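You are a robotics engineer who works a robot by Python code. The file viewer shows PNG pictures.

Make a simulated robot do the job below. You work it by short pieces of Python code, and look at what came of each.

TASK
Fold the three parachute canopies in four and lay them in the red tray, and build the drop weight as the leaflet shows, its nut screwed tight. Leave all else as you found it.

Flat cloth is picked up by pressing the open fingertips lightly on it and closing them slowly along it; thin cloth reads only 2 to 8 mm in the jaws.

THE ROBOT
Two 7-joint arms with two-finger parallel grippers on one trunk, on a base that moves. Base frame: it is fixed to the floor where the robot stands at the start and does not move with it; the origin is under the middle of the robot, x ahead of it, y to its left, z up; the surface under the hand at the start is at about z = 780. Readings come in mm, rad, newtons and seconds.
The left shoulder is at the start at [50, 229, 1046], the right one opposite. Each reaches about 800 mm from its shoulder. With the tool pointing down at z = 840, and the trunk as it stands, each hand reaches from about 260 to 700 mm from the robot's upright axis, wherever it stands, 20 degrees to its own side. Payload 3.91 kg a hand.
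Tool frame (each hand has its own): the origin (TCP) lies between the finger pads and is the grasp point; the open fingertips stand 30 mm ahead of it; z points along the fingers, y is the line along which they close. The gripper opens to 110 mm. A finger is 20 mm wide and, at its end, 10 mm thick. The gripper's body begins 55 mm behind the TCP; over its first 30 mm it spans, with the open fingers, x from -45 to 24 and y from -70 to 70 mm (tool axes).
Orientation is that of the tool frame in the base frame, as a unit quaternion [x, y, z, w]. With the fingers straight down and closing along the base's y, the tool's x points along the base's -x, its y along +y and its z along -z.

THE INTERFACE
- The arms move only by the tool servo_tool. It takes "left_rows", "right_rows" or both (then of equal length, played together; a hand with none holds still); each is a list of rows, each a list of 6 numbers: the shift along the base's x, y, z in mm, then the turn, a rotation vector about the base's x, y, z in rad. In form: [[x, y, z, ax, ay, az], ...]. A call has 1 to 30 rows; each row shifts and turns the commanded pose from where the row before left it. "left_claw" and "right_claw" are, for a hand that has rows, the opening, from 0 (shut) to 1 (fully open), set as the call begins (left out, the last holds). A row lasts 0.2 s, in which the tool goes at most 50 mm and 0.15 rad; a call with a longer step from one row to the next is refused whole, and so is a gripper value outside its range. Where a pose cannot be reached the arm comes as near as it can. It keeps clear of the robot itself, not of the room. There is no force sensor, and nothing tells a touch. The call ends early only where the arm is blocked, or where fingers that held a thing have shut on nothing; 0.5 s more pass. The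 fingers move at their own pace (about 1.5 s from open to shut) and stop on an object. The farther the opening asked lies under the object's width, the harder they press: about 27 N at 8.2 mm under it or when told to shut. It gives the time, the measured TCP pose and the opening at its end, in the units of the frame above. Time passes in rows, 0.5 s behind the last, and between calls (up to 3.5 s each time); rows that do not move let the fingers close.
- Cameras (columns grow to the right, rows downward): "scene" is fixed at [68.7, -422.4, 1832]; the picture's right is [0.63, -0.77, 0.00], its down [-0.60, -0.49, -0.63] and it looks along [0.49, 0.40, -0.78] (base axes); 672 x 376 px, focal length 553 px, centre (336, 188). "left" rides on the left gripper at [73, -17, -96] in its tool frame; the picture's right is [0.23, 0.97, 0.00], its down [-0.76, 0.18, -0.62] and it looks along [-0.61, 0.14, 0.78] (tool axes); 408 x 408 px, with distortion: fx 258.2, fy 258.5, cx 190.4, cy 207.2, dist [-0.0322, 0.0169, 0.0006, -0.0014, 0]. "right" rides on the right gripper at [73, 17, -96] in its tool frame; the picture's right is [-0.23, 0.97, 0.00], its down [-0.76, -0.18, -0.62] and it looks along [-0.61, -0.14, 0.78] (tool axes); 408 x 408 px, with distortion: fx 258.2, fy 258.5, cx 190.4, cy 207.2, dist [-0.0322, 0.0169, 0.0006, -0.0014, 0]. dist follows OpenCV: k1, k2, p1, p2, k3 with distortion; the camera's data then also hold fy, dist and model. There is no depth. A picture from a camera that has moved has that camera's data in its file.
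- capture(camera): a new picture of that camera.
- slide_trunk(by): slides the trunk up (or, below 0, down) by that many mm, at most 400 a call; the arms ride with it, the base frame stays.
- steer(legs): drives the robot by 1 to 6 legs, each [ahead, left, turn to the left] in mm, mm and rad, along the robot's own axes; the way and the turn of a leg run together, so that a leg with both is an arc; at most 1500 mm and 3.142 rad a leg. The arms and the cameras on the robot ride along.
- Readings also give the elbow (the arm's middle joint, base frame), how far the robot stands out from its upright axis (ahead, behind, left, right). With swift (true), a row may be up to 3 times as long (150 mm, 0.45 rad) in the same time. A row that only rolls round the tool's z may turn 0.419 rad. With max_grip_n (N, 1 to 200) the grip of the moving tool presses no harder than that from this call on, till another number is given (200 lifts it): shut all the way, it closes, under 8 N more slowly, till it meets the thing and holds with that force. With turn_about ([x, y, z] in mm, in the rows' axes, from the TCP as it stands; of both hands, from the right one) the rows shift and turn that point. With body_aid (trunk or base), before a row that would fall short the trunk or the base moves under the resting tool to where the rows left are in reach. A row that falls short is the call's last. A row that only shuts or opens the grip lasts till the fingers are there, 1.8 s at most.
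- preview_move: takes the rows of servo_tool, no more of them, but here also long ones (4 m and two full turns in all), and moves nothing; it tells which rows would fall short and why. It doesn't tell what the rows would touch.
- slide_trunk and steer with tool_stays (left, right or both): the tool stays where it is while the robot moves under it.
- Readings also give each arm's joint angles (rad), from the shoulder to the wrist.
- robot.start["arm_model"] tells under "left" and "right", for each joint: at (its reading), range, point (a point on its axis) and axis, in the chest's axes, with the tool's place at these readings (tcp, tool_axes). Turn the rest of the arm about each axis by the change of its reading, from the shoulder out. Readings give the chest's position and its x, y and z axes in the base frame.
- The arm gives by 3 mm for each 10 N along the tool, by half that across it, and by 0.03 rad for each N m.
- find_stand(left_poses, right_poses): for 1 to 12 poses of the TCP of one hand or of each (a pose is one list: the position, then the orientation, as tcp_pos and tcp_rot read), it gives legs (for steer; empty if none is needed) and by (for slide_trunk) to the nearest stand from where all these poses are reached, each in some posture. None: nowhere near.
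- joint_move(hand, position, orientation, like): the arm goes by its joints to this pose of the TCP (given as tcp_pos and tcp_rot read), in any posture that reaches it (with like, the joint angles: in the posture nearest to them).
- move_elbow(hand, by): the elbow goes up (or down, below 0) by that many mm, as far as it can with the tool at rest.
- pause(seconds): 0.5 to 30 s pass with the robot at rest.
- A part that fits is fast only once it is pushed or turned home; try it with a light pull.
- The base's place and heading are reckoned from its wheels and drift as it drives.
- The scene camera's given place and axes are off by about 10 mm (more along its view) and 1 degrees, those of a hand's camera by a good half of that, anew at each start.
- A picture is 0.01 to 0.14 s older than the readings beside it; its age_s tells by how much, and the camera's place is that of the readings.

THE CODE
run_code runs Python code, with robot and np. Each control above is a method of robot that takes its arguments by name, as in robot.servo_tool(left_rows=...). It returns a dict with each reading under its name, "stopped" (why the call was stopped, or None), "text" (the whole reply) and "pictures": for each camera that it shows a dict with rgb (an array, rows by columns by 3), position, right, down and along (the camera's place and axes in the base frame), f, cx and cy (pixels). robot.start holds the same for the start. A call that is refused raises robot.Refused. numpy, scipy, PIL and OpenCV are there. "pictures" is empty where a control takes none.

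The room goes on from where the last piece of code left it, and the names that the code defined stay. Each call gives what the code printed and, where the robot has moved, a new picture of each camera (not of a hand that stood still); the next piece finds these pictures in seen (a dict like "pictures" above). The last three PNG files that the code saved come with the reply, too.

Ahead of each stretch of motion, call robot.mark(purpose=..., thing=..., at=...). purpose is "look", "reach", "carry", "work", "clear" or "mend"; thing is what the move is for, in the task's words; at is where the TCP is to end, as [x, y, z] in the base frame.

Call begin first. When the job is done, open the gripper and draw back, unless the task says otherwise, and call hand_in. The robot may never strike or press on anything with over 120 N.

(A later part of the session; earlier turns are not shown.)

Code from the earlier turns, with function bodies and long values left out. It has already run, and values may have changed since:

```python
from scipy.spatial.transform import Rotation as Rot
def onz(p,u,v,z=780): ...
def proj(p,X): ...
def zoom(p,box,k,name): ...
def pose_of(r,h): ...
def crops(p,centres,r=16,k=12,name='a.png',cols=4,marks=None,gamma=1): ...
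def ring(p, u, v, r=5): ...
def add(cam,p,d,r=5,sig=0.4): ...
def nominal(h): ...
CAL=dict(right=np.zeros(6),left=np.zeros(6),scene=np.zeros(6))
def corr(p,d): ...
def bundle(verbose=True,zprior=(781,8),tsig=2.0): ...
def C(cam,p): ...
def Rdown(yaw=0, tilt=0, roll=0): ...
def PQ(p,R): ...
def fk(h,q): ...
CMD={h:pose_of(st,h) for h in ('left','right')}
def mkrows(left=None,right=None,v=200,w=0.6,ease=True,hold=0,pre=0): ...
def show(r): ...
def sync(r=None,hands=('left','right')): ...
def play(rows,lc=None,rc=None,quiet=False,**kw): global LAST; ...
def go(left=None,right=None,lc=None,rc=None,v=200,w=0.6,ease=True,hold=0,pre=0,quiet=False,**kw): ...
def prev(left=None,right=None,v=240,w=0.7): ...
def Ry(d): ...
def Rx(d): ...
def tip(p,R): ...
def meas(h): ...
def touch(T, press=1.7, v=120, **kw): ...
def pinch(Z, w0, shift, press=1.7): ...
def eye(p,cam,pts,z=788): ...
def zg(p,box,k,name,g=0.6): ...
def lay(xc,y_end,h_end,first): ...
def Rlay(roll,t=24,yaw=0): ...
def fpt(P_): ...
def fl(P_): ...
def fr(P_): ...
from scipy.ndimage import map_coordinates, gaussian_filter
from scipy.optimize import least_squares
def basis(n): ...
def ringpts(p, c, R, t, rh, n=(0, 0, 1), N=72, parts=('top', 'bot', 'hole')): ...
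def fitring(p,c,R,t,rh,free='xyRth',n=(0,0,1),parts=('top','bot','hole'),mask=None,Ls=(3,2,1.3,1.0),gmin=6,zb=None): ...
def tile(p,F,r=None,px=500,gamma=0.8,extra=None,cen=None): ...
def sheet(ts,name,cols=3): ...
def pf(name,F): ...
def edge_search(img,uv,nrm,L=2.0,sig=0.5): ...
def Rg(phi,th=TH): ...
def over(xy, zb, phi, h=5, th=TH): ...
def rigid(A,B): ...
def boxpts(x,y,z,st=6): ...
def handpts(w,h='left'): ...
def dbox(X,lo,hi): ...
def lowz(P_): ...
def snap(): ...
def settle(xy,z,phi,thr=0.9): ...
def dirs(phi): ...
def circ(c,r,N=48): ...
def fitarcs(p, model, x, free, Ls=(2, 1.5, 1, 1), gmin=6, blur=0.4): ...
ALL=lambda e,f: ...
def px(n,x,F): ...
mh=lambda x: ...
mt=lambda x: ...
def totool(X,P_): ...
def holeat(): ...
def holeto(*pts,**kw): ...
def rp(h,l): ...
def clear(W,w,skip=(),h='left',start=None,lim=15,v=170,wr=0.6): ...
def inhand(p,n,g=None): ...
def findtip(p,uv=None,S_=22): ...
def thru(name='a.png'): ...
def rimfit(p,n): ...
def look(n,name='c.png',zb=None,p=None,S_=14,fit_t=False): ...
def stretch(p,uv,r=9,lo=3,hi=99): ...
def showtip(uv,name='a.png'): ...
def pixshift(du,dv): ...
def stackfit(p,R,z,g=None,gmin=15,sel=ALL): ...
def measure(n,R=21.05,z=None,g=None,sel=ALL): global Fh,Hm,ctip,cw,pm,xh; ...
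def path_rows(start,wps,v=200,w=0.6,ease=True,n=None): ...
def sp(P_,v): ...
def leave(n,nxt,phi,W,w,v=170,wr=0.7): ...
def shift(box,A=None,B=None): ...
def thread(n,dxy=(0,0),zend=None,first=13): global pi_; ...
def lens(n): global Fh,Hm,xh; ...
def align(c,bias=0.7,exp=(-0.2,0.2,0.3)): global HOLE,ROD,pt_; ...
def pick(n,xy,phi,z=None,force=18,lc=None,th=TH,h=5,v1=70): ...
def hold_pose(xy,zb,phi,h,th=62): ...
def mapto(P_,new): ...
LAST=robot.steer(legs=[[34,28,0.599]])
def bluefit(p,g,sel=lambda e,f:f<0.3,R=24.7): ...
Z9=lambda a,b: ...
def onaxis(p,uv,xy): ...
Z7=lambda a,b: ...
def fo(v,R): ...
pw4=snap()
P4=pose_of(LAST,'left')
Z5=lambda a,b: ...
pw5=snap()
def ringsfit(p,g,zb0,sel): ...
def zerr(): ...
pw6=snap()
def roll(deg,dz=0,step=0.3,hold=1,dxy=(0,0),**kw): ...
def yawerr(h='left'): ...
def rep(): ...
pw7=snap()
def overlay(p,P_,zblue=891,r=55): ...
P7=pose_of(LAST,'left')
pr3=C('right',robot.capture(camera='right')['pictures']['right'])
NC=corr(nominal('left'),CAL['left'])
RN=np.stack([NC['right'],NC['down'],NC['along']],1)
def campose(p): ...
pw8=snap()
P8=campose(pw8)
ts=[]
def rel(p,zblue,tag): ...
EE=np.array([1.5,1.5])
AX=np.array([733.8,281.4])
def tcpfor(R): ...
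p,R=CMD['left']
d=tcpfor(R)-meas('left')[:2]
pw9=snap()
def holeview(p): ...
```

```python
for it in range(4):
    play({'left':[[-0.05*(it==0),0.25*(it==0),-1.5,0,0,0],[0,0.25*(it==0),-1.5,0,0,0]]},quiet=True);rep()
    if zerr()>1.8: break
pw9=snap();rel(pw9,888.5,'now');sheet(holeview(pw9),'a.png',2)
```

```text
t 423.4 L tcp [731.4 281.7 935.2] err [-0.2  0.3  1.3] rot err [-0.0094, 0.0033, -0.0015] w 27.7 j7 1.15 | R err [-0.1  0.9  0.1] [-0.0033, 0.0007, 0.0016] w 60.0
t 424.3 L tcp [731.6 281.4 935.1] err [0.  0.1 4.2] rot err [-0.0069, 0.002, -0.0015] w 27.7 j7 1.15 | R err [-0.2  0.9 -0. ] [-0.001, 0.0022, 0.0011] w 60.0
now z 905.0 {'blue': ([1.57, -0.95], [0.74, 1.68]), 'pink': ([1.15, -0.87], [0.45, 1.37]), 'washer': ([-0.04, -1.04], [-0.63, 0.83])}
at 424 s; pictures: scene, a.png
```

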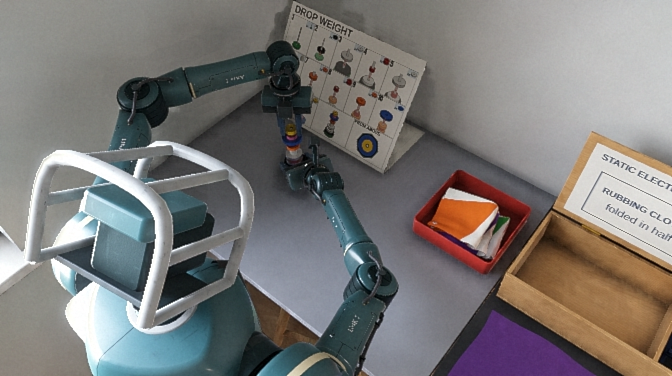

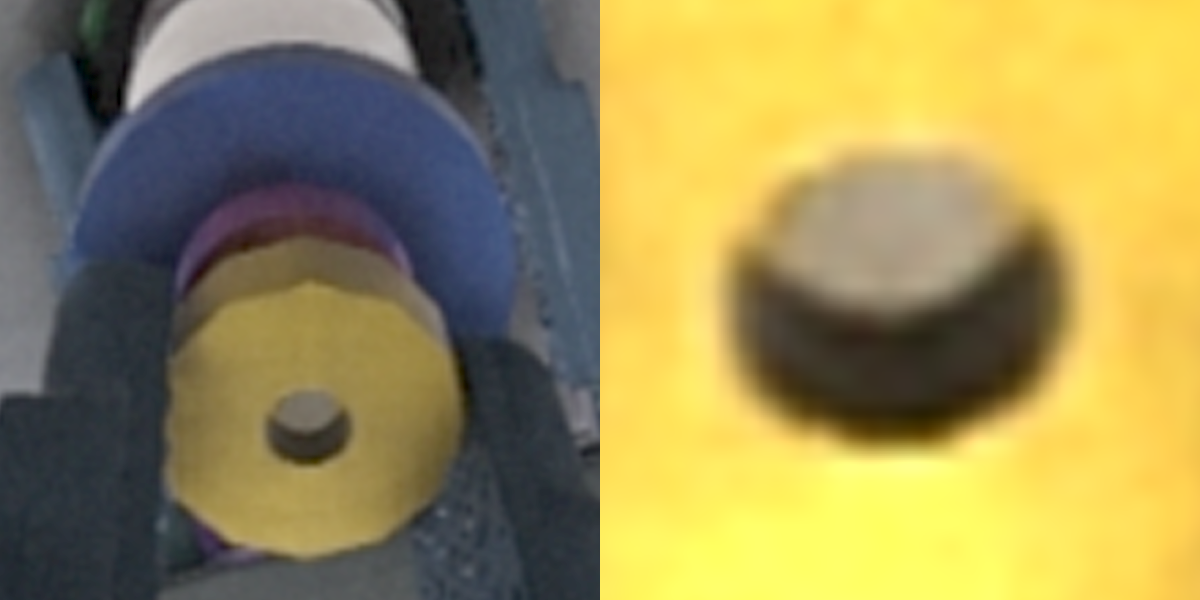

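```python
AX=AX+[0.0,1.0]
def screw(deg,dz=0,step=0.3,hold=1,**kw):
    a=np.radians(deg);n=int(np.ceil(abs(a)/step))+1;wt=np.ones(n);wt[0]=wt[-1]=0.5;wt/=wt.sum();s=np.cumsum(wt)
    p,R=CMD['left'];bias=np.array([0.1,0.5]);off=p[:2]+bias-tcpfor(R);rows=[];q=p[:2].copy()
    for i,k in enumerate(wt):
        Rk=Rot.from_euler('z',a*s[i]).as_matrix()@R;t=tcpfor(Rk)-bias+off*max(0,1-(i+1)/3)
        rows.append([*(t-q),dz*k,0,0,a*k]);q=t
    r=play({'left':rows+[[0.]*6]*hold},quiet=True,**kw);rep();return r
try: screw(-120,dz=0)
except robot.Refused as e: print('refused',e)
pw9=snap();rel(pw9,888.5,'now');sheet(holeview(pw9),'a.png',2)
```

```text
t 426.2 L tcp [734.4 284.8 934.3] err [-0.7  1.3  3.4] rot err [-0.0001, 0.0028, 0.0018] w 27.5 j7 -0.948 | R err [-0.   0.6 -0.3] [0.002, 0.0075, -0.0005] w 60.0
now z 903.9 {'blue': ([1.4, -0.34], [0.46, -1.37]), 'pink': ([1.47, -0.42], [0.55, -1.43]), 'washer': ([1.59, -0.09], [0.23, -1.57])}
at 426 s; pictures: scene, left, a.png
```

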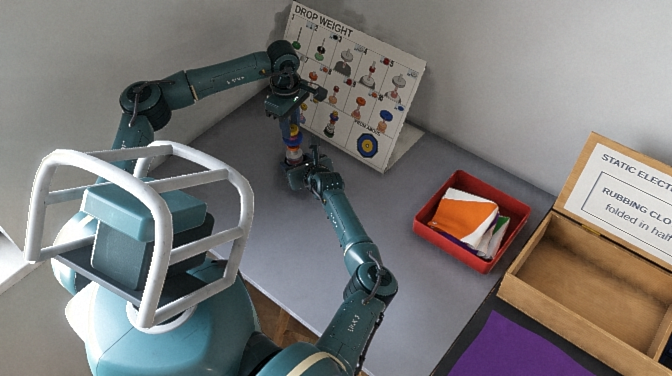

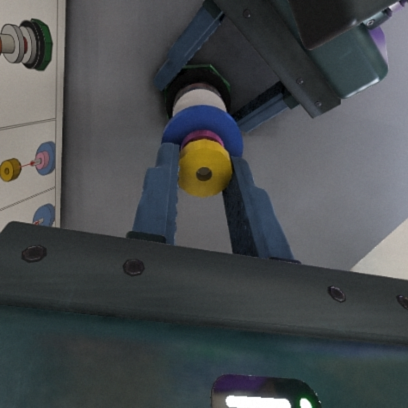

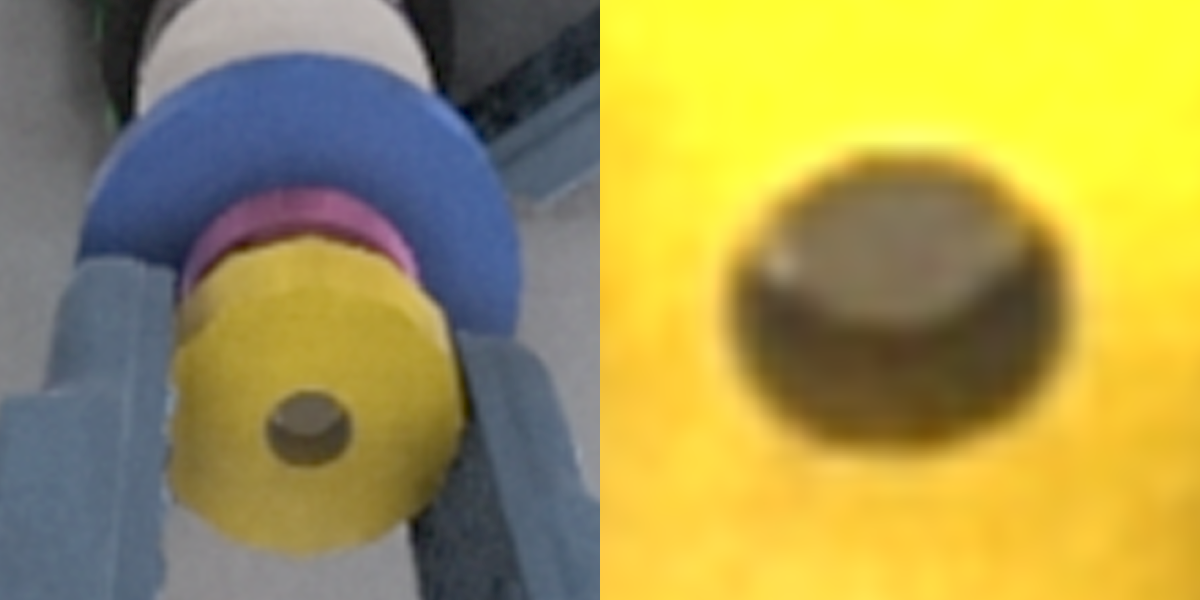

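```python
screw(-112,dz=-0.5)
pw9=snap();rel(pw9,888.5,'now');sheet(holeview(pw9),'a.png',2);print(LAST['text'][-420:])
```

```text
t 428.1 L tcp [735.2 280.1 933.6] err [0.5 0.1 3.2] rot err [-0.0035, -0.0096, 0.0056] w 27.0 j7 -2.882 | R err [-0.5  0.8 -0.1] [-0.0049, -0.0069, 0.0035] w 60.0
now z 903.7 {'blue': ([2.07, -0.44], [-2.11, 0.17]), 'pink': ([1.97, -0.48], [-2.02, 0.11]), 'washer': ([1.8, -0.98], [-2.01, -0.42])}
ht_joint angles: [1.169, -0.187, -1.419, 0.86, -1.745, 0.417, -0.316]
right_elbow: [492.9, -137.1, 931.8]
left joints allow a turn about the tool's z of: [0.0, -5.934]
trunk travel left (down, up): [-266.0, 237.0]
robot x, y, heading: [163.4, 14.5, -0.006]
stands out: [620.0, 300.0, 470.0, 300.0]
chest position: [165.5, 16.1, 1046.4]
chest axes: [[1.0, -0.0043, 0.0003], [0.0043, 1.0, 0.0002], [-0.0003, -0.0002, 1.0]]
at 428 s; pictures: scene, left, a.png
```

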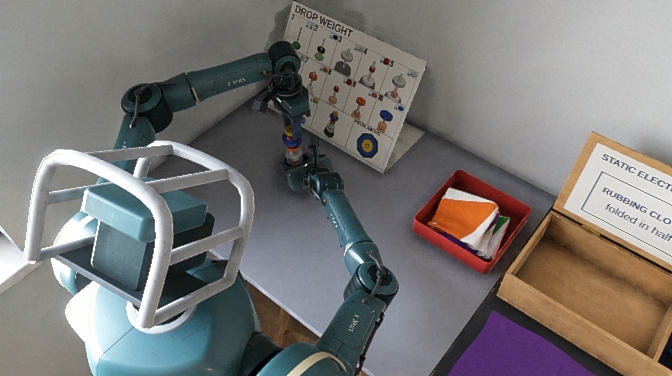

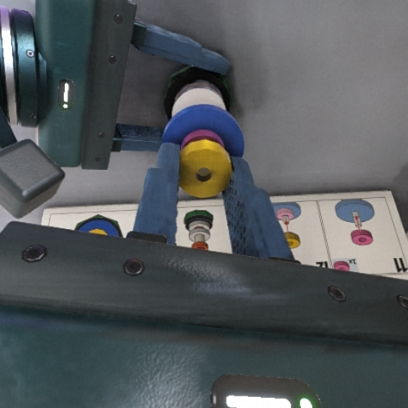

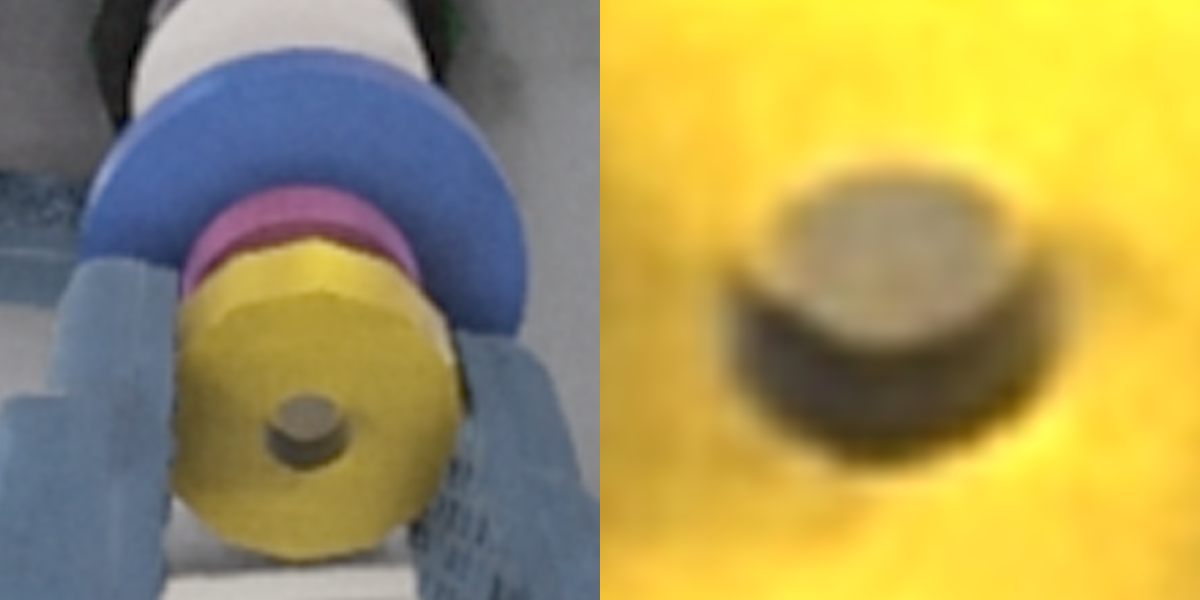

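```python
def rewind(deg,ztip):
    p,R=CMD['left'];dz=ztip+30-p[2]
    robot.mark(purpose='work',thing='screw the nut: new grip',at=[*p[:2].round().tolist(),round(ztip+30)])
    play({'left':[[0.]*6]},lc=42,quiet=True)
    a=np.radians(deg);n=int(np.ceil(abs(a)/0.41))+1;wt=np.ones(n);wt[0]=wt[-1]=0.5;wt/=wt.sum()
    R2=Rot.from_euler('z',a).as_matrix()@R;d=tcpfor(R2)-np.array([0.1,0.5])-p[:2]
    zs=np.zeros(n);zs[:2]=dz/2
    play({'left':[[d[0]*k,d[1]*k,z,0,0,a*k] for k,z in zip(wt,zs)]+[[0.]*6]},quiet=True);rep()
rewind(330,904.6)
pw9=snap();sheet(holeview(pw9),'a.png',2)
```

```text
Traceback (most recent call last):
  File "code176", line 10, in <module>
    rewind(330,904.6)
    ~~~~~~^^^^^^^^^^^
  File "code176", line 9, in rewind
    play({'left':[[d[0]*k,d[1]*k,z,0,0,a*k] for k,z in zip(wt,zs)]+[[0.]*6]},quiet=True);rep()
    ~~~~^^^^^^^^^^^^^^^^^^^^^^^^^^^^^^^^^^^^^^^^^^^^^^^^^^^^^^^^^^^^^^^^^^^^^^^^^^^^^^^^
  File "code8", line 34, in play
    r=robot.servo_tool(**a,**kw); LAST=r
Refused: row 1 steps farther than a row can; nothing moved
at 429 s; pictures: scene, left
```

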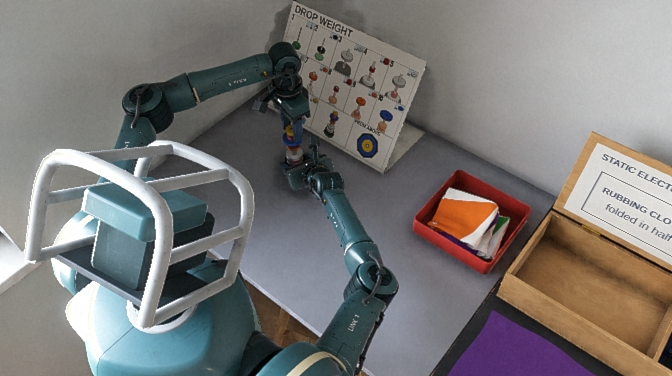

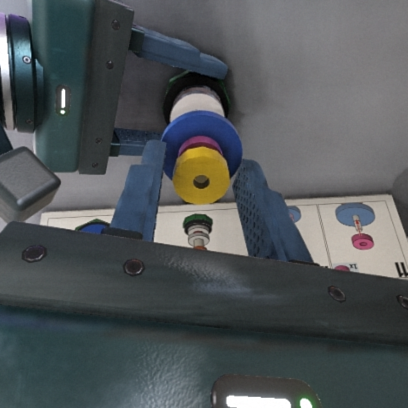

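```python
pw10=snap()
def rewind(deg,ztip,opened=False):
    p,R=CMD['left'];dz=ztip+30-p[2]
    robot.mark(purpose='work',thing='screw the nut: new grip',at=[*p[:2].round().tolist(),round(ztip+30)])
    a=np.radians(deg);n=int(np.ceil(abs(a)/0.41))+1;wt=np.ones(n);wt[0]=wt[-1]=0.5;wt/=wt.sum()
    R2=Rot.from_euler('z',a).as_matrix()@R;d=tcpfor(R2)-np.array([0.1,0.5])-p[:2]
    if not opened: play({'left':[[0.]*6]},lc=42,quiet=True)
    play({'left':[[d[0]*k,d[1]*k,dz*k,0,0,a*k] for k in wt]+[[0.]*6]},quiet=True);rep()
rewind(330,904.6,True)
pw9=snap();sheet(holeview(pw10)+holeview(pw9),'a.png',2)
```

```text
t 432.2 L tcp [733.5 280.7 935.2] err [-0.1  0.9  0.6] rot err [0.0045, 0.0002, -0.0005] w 42.2 j7 2.854 | R err [-0.   0.6 -0.3] [-0.0033, 0.0007, 0.0016] w 60.0
at 432 s; pictures: scene, left, a.png
```

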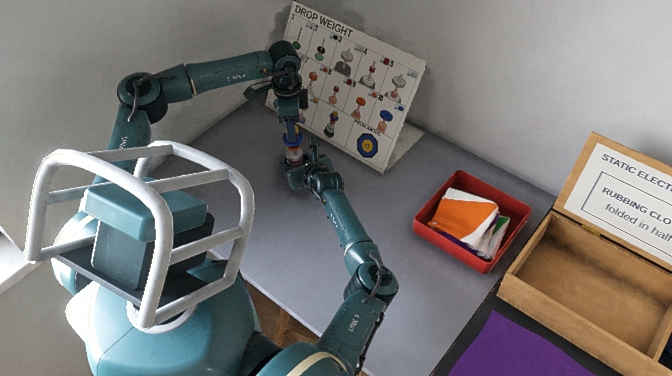

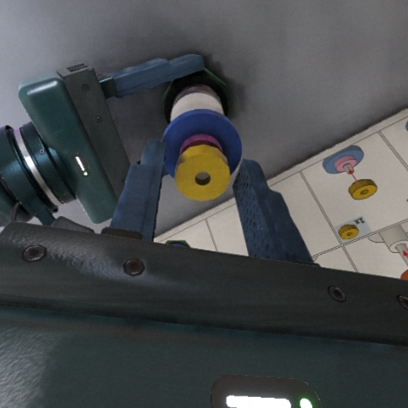

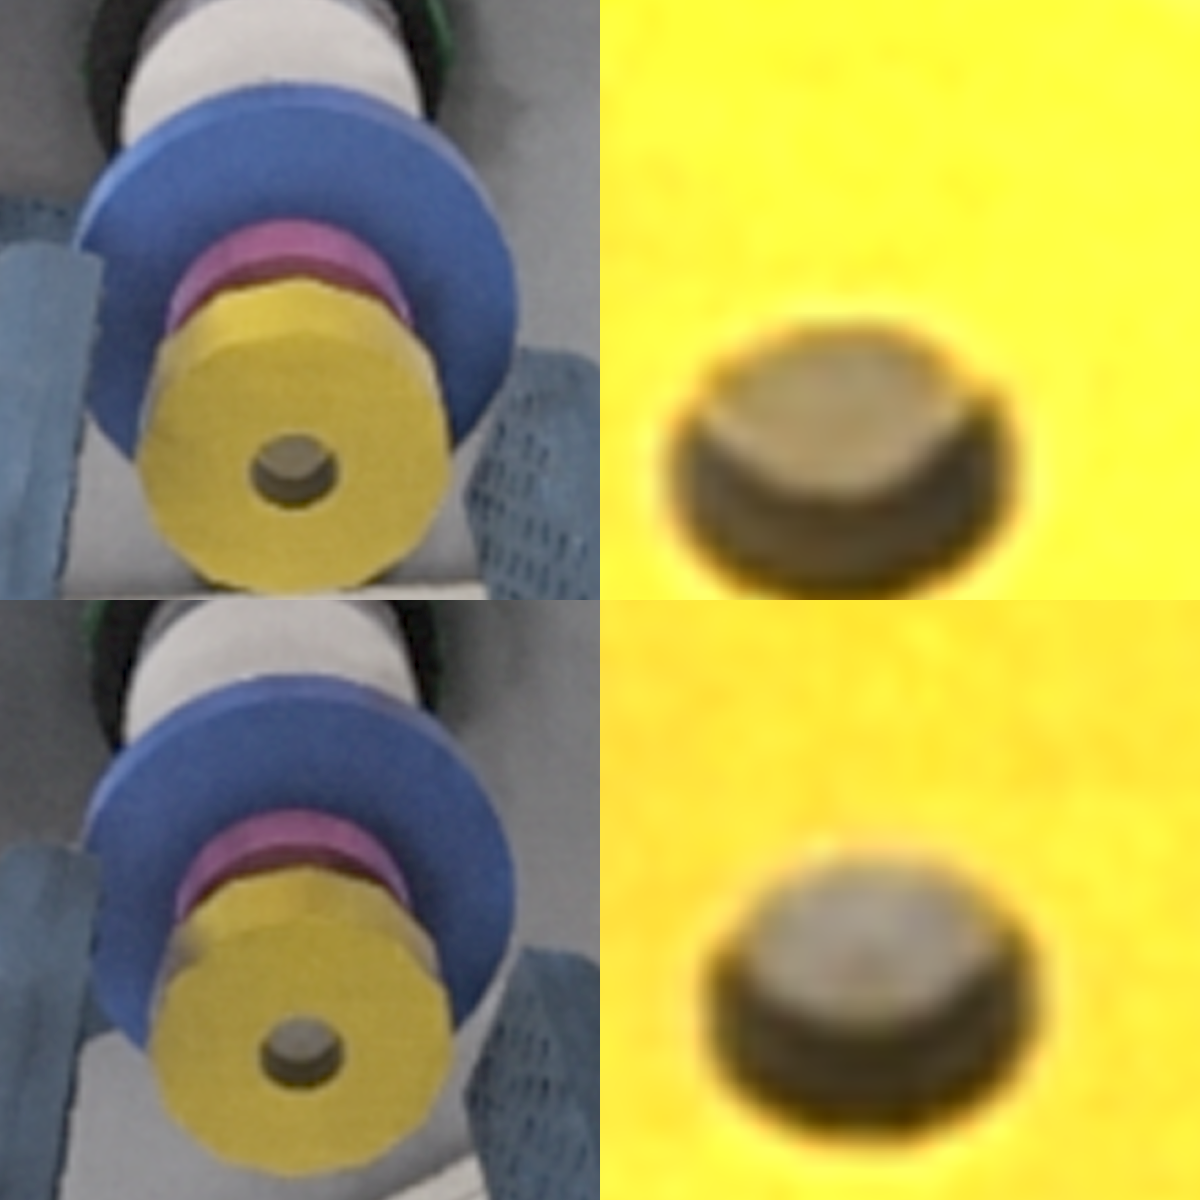

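```python
def poly(c,a0,R=15.5,N=48):
    th=np.radians(a0)+np.arange(13)*np.pi/6;V=np.stack([np.cos(th),np.sin(th),0*th],1)*R
    return np.vstack([np.array(c)+V[i]*(1-t)+V[i+1]*t for i in range(12) for t in (0.25,0.5,0.75)]),np.vstack([(V[i]+V[i+1])/np.linalg.norm(V[i]+V[i+1]) for i in range(12) for t in range(3)])
def nutfit(p,uv,zg_,name=None,held=False):
    P_=campose(p);img=gaussian_filter(p['rgb'].astype(float),(0.4,0.4,0));g=onz(p,*uv,zg_+10.2)
    xt_,yt_=P_[1][:,0],P_[1][:,1];yaw=np.degrees(np.arctan2(xt_[1],xt_[0]))
    def geo(v):
        c=np.array([v[0],v[1],v[2]]);return [(*poly(c+[0,0,10.2],v[3]),'top'),(*poly(c,v[3]),'bot'),(*circ(c+[0,0,10.2],4.25,24),'hole')]
    best=None
    for da in (-10,0,10):
        v=np.array([g[0],g[1],zg_,yaw+15+da])
        for L in (2,1.5,1,1):
            E=[]
            for X,e,k in geo(v):
                u=proj(p,X);tg=proj(p,X+0.1*np.cross([0,0,1],e))-u;tg/=np.linalg.norm(tg,axis=1)[:,None];nr=np.stack([tg[:,1],-tg[:,0]],1)
                w=np.array(p['position'])-X;w[:,2]=0;w/=np.linalg.norm(w,axis=1)[:,None];f=(w*e).sum(1)
                vis={'top':(f<0.05)|(f>0.6),'bot':f>0.3,'hole':f<0.1}[k]
                if held and k!='hole': vis=vis&(np.abs(e@yt_)<0.9)
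                d,gg,ok=edge_search(img,u,nr,L);E.append((vis&ok&(gg>5),u+d[:,None]*nr,nr))
            s=least_squares(lambda v:np.concatenate([((proj(p,X)-q)*nr).sum(1)[m] for (X,e,k),(m,q,nr) in zip(geo(v),E)]),v,loss='cauchy',f_scale=0.25);v=s.x
        sc=(np.abs(s.fun)<0.25).sum()
        if best is None or sc>best[0]: best=(sc,v)
    v=best[1];out=dict(c=v[:3].round(2).tolist(),corner=round(v[3]%30,1),n=int(best[0]),tool=totool(v[:3],P_).round(2).tolist())
    ex=[X for X,e,k in geo(v)]
    for nm,z,R,sel in [('blue_bot',v[2]-24,24.7,lambda e,f:f>0.3),('pink_bot',v[2]-16,12.85,lambda e,f:f>0.4)]:
        b=None
        for dz in(-4,0,4,8):
            x,F=fitarcs(p,lambda x:[(np.array([v[0],v[1],x['z']]),R,sel)],dict(z=z+dz),'z',Ls=(2,1.2,1),gmin=10)
            m=F['E'][0][0];sc=(m&(np.linalg.norm(F['E'][0][1]-proj(p,F['G'][0][0]),axis=1)<0.6)).sum()-0.5*x['z']
            if b is None or sc>b[0]: b=(sc,x['z'])
        out[nm]=round(v[2]-b[1],2);X,e=circ([v[0],v[1],b[1]],R);ex.append(X[e@xt_>0.3])
    print(out,'gap by blue %.1f, by pink %.1f'%(out['blue_bot']-15.9,out['pink_bot']-8.1))
    return v,tile(p,None,r=55,cen=(202,155),px=700,gamma=0.65,extra=np.vstack(ex))
va,ta=nutfit(pw10,(201,181.3),903.8);vb,tb=nutfit(pw9,(202.3,178),903.8);sheet([ta,tb],'a.png',2)
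```

```text
{'c': [736.53, 280.42, 903.8], 'corner': np.float64(22.7), 'n': 40, 'tool': [-2.36, 0.24, 26.63], 'blue_bot': np.float64(29.97), 'pink_bot': np.float64(20.19)} gap by blue 14.1, by pink 12.1
{'c': [735.9, 278.87, 903.59], 'corner': np.float64(23.8), 'n': 44, 'tool': [-3.17, 1.34, 31.58], 'blue_bot': np.float64(30.9), 'pink_bot': np.float64(20.51)} gap by blue 15.0, by pink 12.4
at 432 s; pictures: a.png
```

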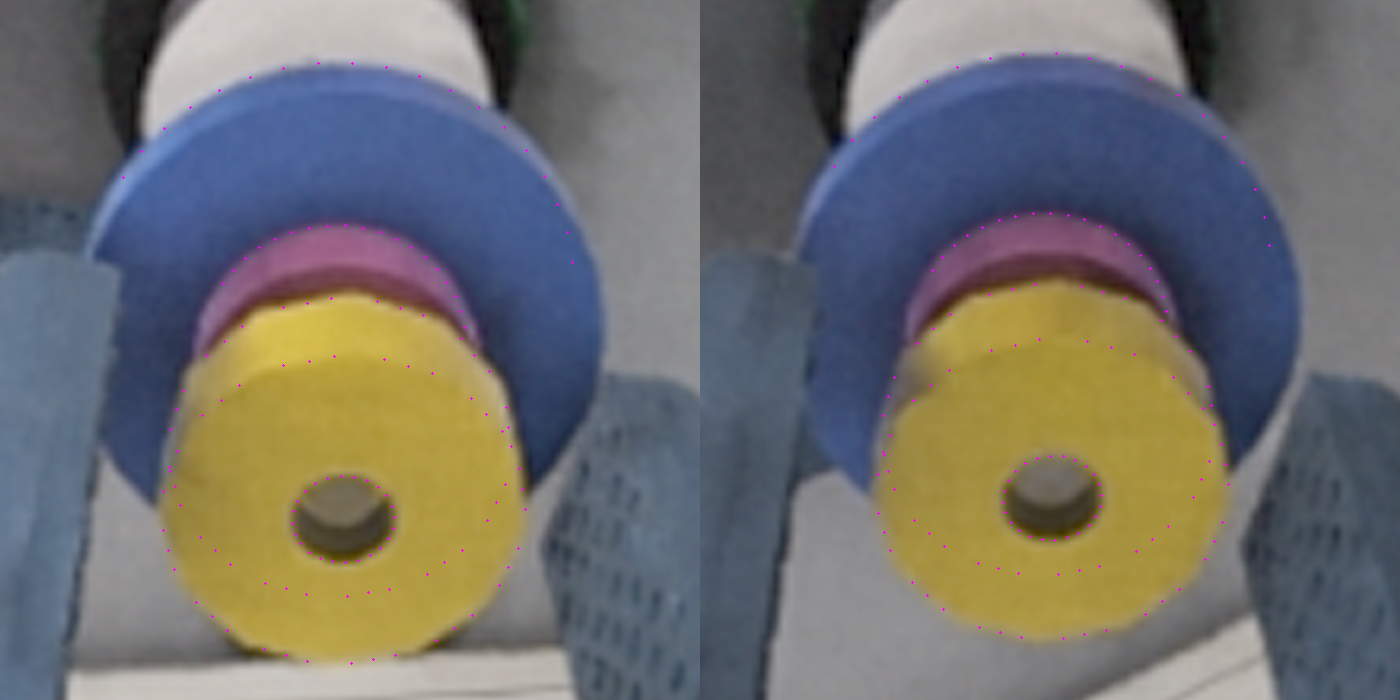

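```python
p,R=CMD['left'];d=-0.9*R[:2,0]
play({'left':[[d[0],d[1],-0.4,0,0,np.radians(-4)]]},quiet=True,lc=34)
robot.mark(purpose='work',thing='screw the nut tight',at=[734,280,932])
play({'left':[[0.]*6]},lc=0,quiet=True);rep()
EE=np.zeros(2);AX=CMD['left'][0][:2]+[0.1,0.5]
pa=snap()
screw(-160,dz=-2.4,step=0.38)
pb_=snap();sheet([holeview(pa)[0],holeview(pb_)[0]],'a.png',2)
```

```text
t 433.4 L tcp [734.3 279.8 934.8] err [0.1 0.7 0.6] rot err [0.0001, -0.0045, 0.0031] w 28.1 j7 2.787 | R err [ 0.1  0.5 -0.3] [-0.0033, 0.0007, 0.0016] w 60.0
t 435.6 L tcp [733.4 280.3 934. ] err [-0.8  1.2  2.2] rot err [0.0044, 0.0009, 0.0026] w 27.9 j7 0.007 | R err [ 0.1  0.3 -0.2] [-0.0007, 0.0036, -0.0013] w 60.0
at 436 s; pictures: scene, left, a.png
```

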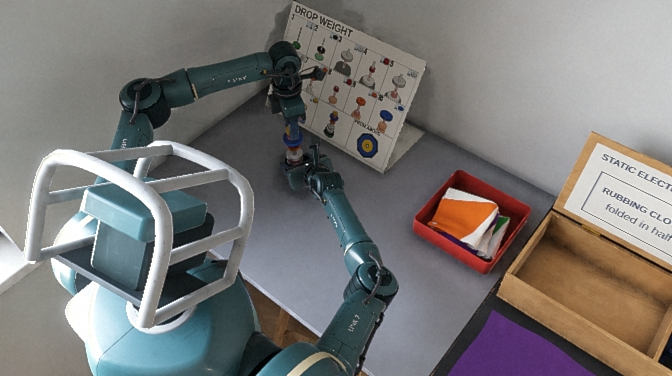

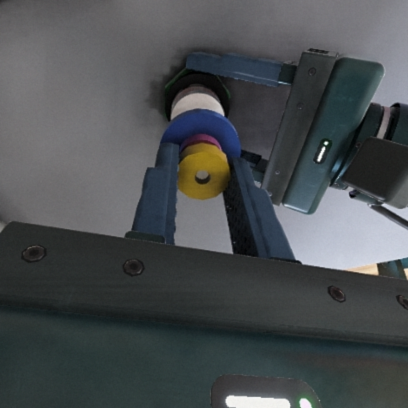

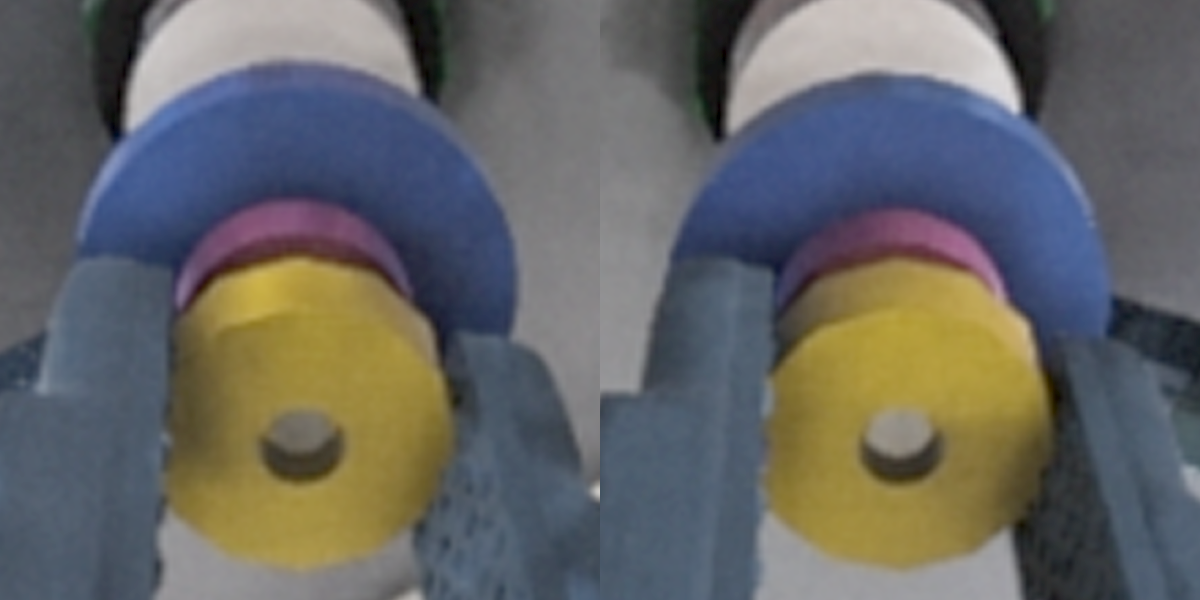

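```python
screw(-165,dz=-0.9,step=0.38)
pc=snap();zn=meas('left')[2]-30
rewind(330,zn+0.2)
pd=snap();sheet([holeview(pc)[0],holeview(pd)[0]],'a.png',2)
vb,tb=nutfit(pd,(202.3,177.5),zn-1.2)
```

```text
t 438.0 L tcp [734.7 279.9 933.1] err [0.5 0.8 2.2] rot err [0.002, -0.0003, -0.0057] w 27.9 j7 -2.876 | R err [-0.   0.4 -0.2] [-0.004, 0.0036, -0.0002] w 60.0
t 442.1 L tcp [733.7 279.5 933.5] err [-0.5  0.4  0.2] rot err [-0.0034, -0.0029, 0.0036] w 41.8 j7 2.876 | R err [-0.   0.6 -0.1] [-0.0033, 0.0007, 0.0016] w 60.0
{'c': [736.19, 278.75, 902.5], 'corner': np.float64(28.9), 'n': 45, 'tool': [-2.12, 2.02, 31.17], 'blue_bot': np.float64(29.93), 'pink_bot': np.float64(19.35)} gap by blue 14.0, by pink 11.3
at 442 s; pictures: scene, left, a.png
```

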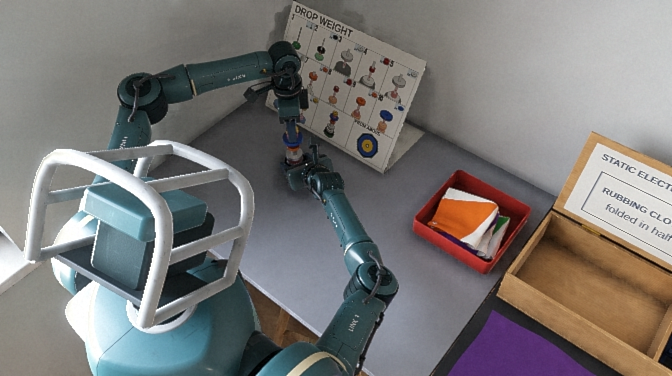

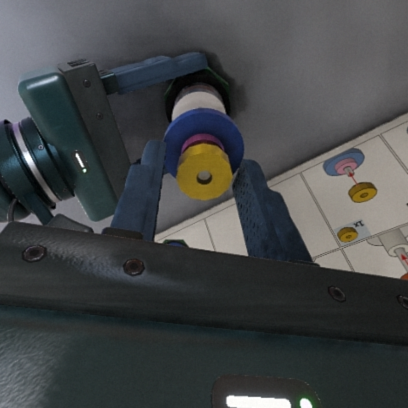

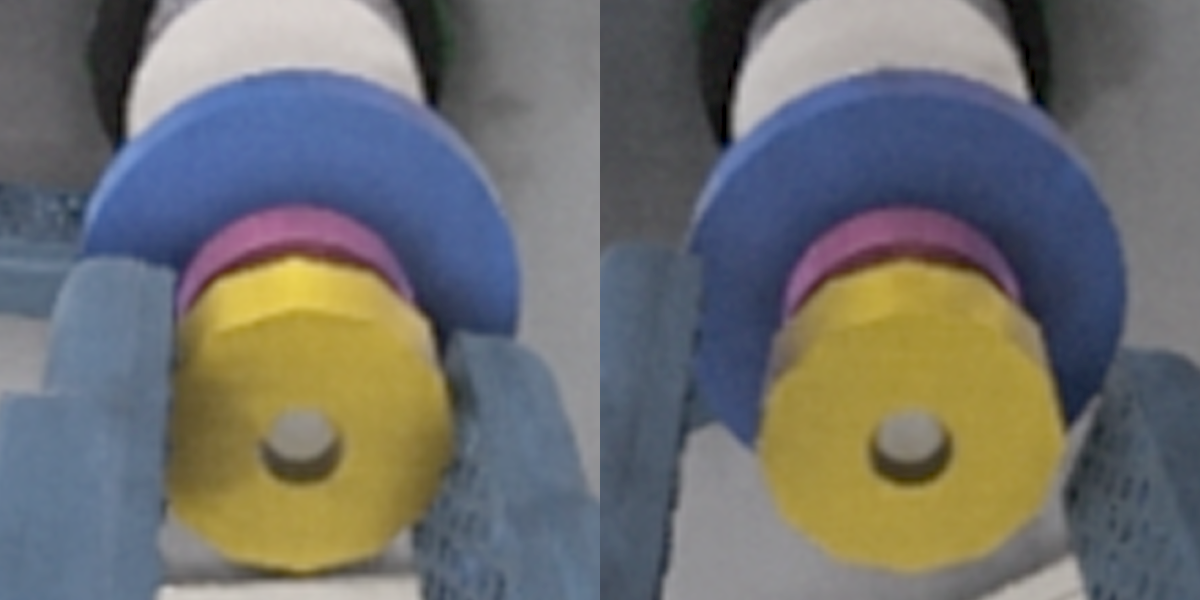

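```python
def stroke(parts=(-165,-165),press=1.5):
    global pa
    robot.mark(purpose='work',thing='screw the nut tight',at=[734,280,round(meas('left')[2]-2)])
    play({'left':[[0.]*6]},lc=0,quiet=True);rep();pa=snap();ps_=[pa];w0=LAST['left_gripper_width'];tight=False
    for i,d in enumerate(parts):
        z0=meas('left')[2];screw(d,dz=1.95*d/360-(press if i==0 else 0),step=0.38,hold=0);ps_.append(snap())
        print('   sank %.2f'%(z0-meas('left')[2]))
        if yawerr()[2]>0.012 or abs(LAST['left_gripper_width']-w0)>0.8 or zerr()>3.4: tight=True;break
    sheet([holeview(p)[0] for p in ps_],'a.png',3);return tight
tight=stroke();print(tight)
```

```text
t 442.8 L tcp [733.8 279.8 934.5] err [-0.4  0.7  1.2] rot err [-0.0016, -0.0037, 0.0054] w 28.9 j7 2.878 | R err [-0.1  0.5 -0. ] [-0.0033, 0.0007, 0.0016] w 60.0
t 445.0 L tcp [733.9 280.4 933.6] err [-0.3  1.3  2.7] rot err [0.0063, 0.0003, 0.0026] w 28.9 j7 0.009 | R err [ 0.2  0.2 -0.2] [-0.0007, 0.0036, -0.0013] w 60.0
   sank 0.90
t 447.1 L tcp [734.3 280.  932.8] err [0.1 0.9 2.8] rot err [0.0023, 0.0017, 0.0003] w 28.9 j7 -2.869 | R err [-0.   0.4 -0.1] [-0.0048, -0.0002, 0.0008] w 60.0
   sank 0.80
False
at 447 s; pictures: scene, left, a.png
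```

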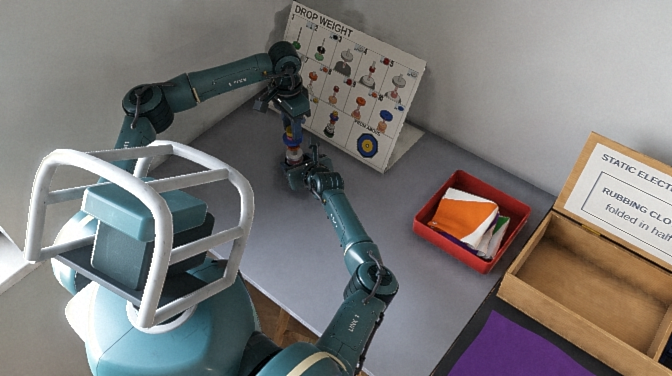

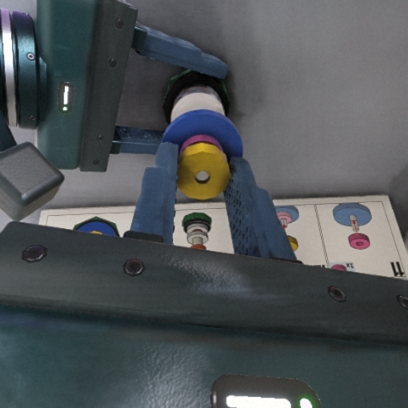

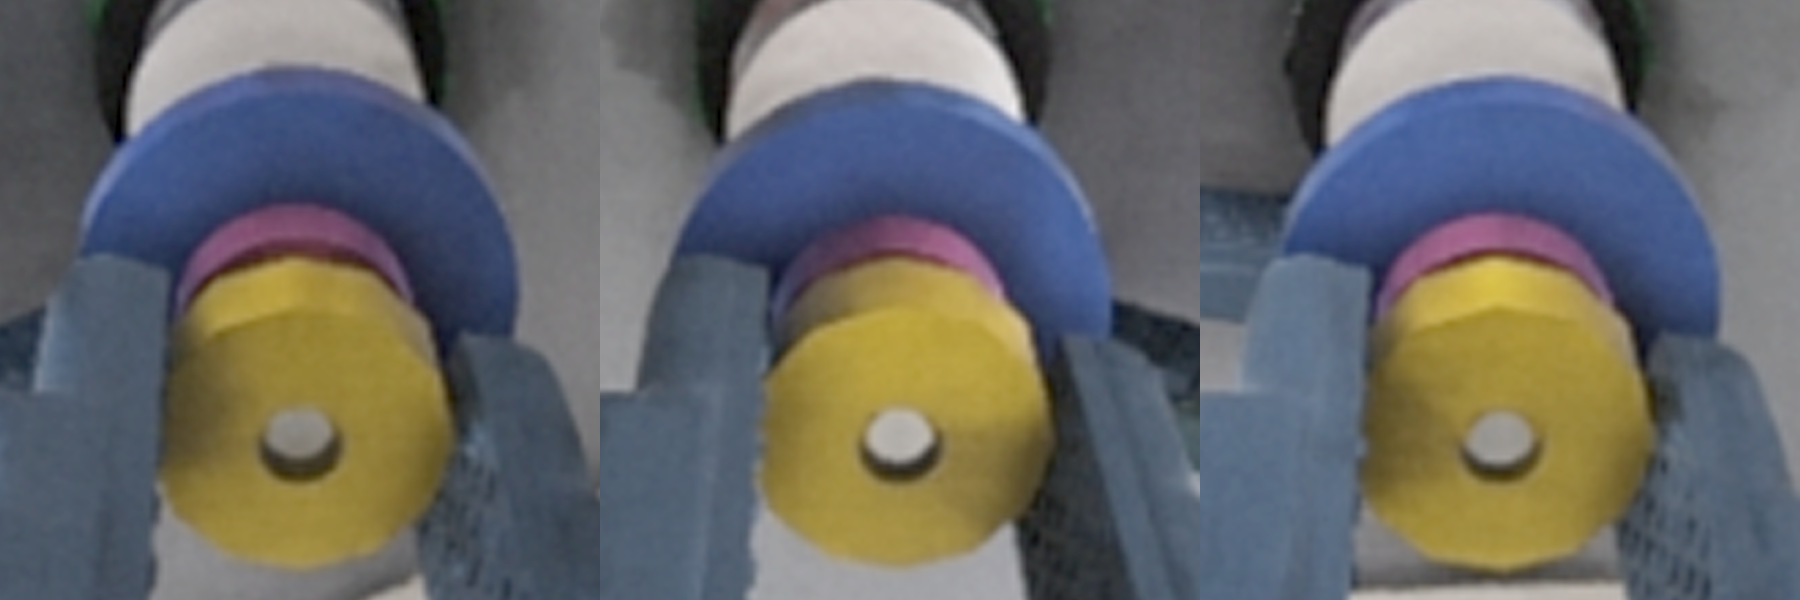

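```python
zn=meas('left')[2]-30
rewind(330,zn-1.0)
tight=stroke();print(tight)
```

```text
t 451.2 L tcp [734.  280.  932.4] err [-0.2  0.9  0.6] rot err [-0.0026, -0.0011, 0.008] w 41.8 j7 2.878 | R err [-0.   0.5 -0.1] [-0.0025, 0.0013, 0.0002] w 60.0
t 452.1 L tcp [734.1 279.9 932.5] err [-0.1  0.8  0.7] rot err [-0.0008, -0.0018, 0.0036] w 27.9 j7 2.875 | R err [-0.1  0.5 -0. ] [-0.0015, -0.0002, -0.0004] w 60.0
t 454.3 L tcp [734.1 280.1 931.3] err [-0.1  1.   1.9] rot err [0.0044, 0.0009, 0.0007] w 27.9 j7 0.007 | R err [ 0.3  0.2 -0.1] [0.0013, 0.0037, 0.0005] w 60.0
   sank 1.20
t 456.5 L tcp [734.4 279.8 930.9] err [0.2 0.7 2.4] rot err [0.002, -0.0003, -0.0017] w 27.7 j7 -2.869 | R err [-0.   0.3 -0.1] [-0.0025, 0.0013, 0.0002] w 60.0
   sank 0.40
False
at 456 s; pictures: scene, a.png
```

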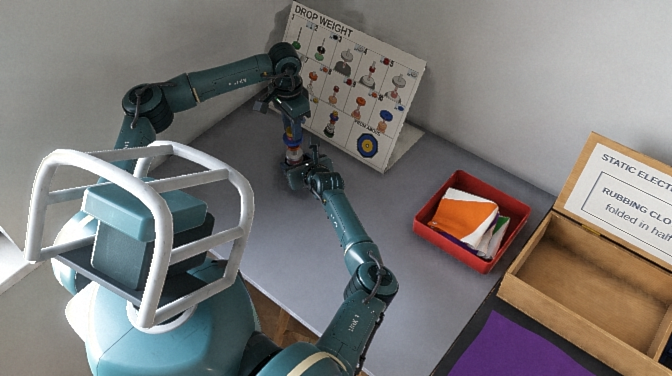

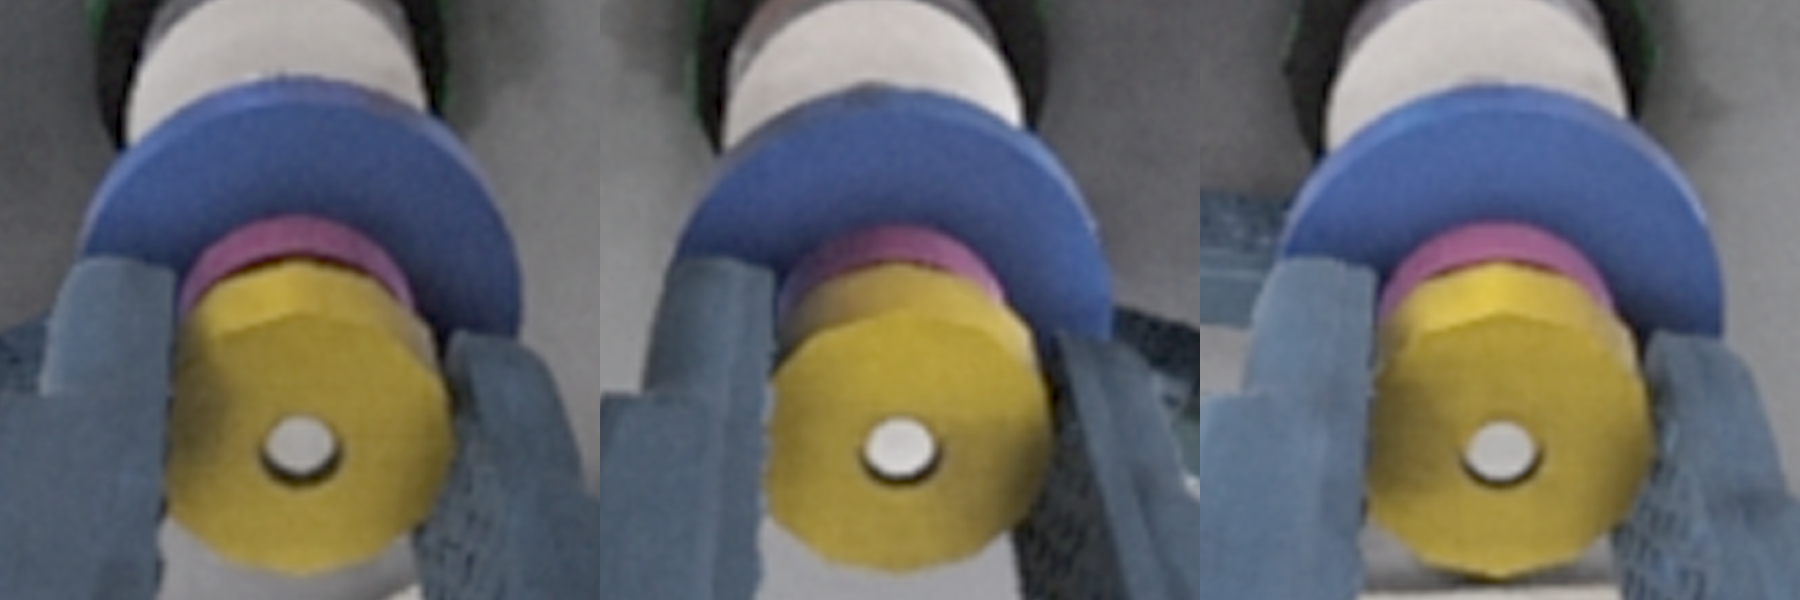

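```python
zn=meas('left')[2]-30
rewind(330,zn-0.7)
tight=stroke();print(tight)
```

```text
t 460.6 L tcp [734.  279.9 930.7] err [-0.2  0.8  0.5] rot err [-0.0052, -0.0021, 0.008] w 41.7 j7 2.88 | R err [-0.   0.6 -0.1] [-0.0025, 0.0013, 0.0002] w 60.0
t 461.4 L tcp [734.1 279.9 930.8] err [-0.1  0.8  0.6] rot err [-0.0052, -0.0021, 0.008] w 28.1 j7 2.878 | R err [-0.1  0.5 -0. ] [-0.0028, -0.0001, 0.0026] w 60.0
t 463.6 L tcp [733.6 280.5 929.7] err [-0.6  1.4  1.9] rot err [0.0039, -0.0011, 0.0026] w 27.9 j7 0.01 | R err [ 0.3  0.3 -0.1] [-0.0045, 0.0012, -0.0016] w 60.0
   sank 1.10
t 465.8 L tcp [733.8 280.5 929.2] err [-0.4  1.4  2.3] rot err [0.0037, -0.0025, 0.0206] w 28.1 j7 -2.845 | R err [ 1.4  0.5 -0.3] [-0.0004, -0.0019, -0.0146] w 60.0
   sank 0.50
True
at 466 s; pictures: scene, a.png
```

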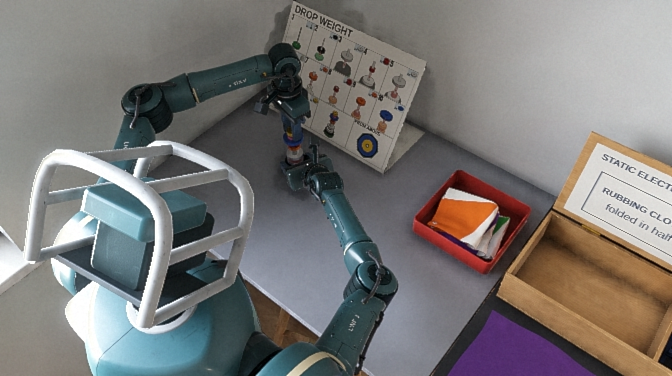

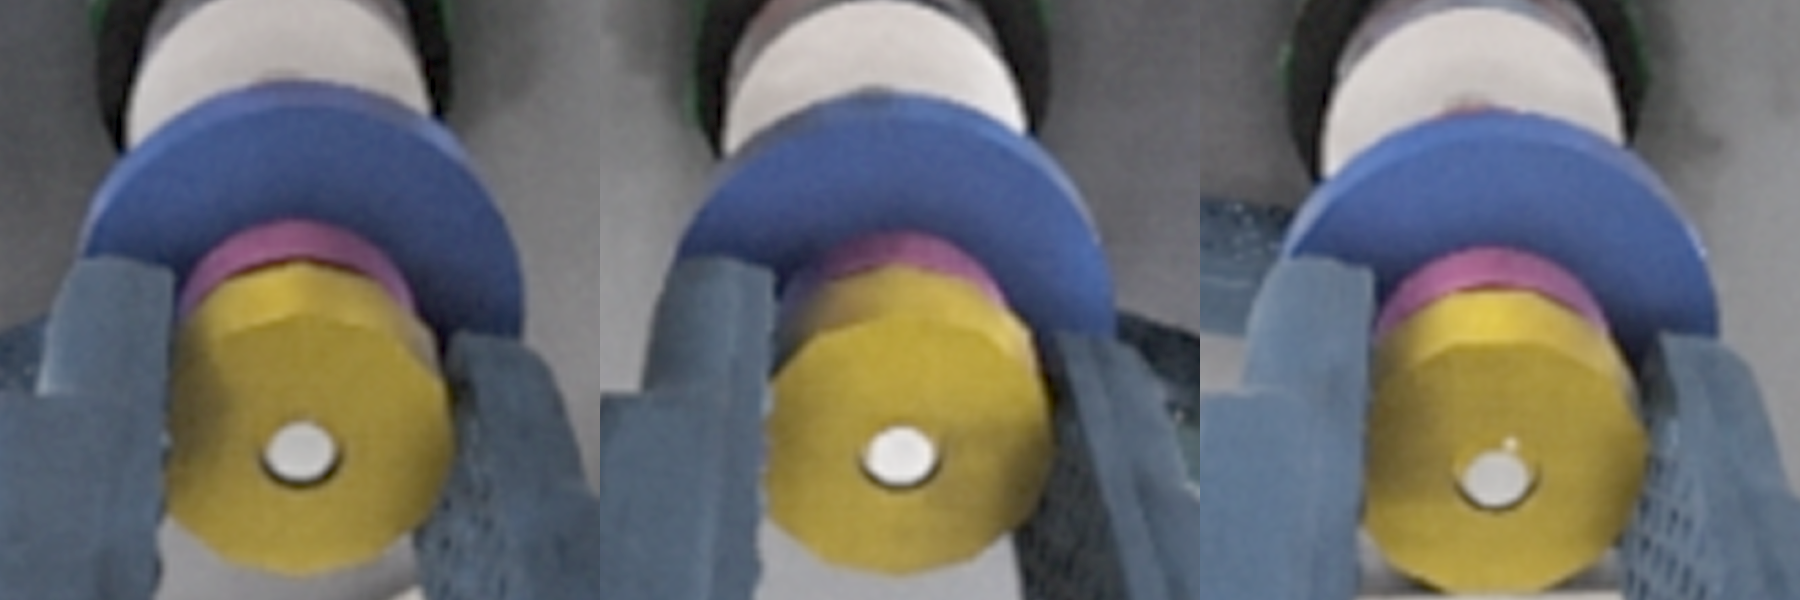

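```python
pe=snap();pr4=C('right',robot.capture(camera='right')['pictures']['right'])
zg(pe,(130,50,290,215),6,'a.png',0.7)
sheet([tile(p,None,r=135,cen=(160,130),px=750) for p in (pr3,pr4)],'b.png',2)
zg(robot.capture(camera='scene')['pictures']['scene'],(270,105,320,180),12,'c.png',0.7)
```

```text
at 466 s; pictures: a.png, b.png, c.png
```

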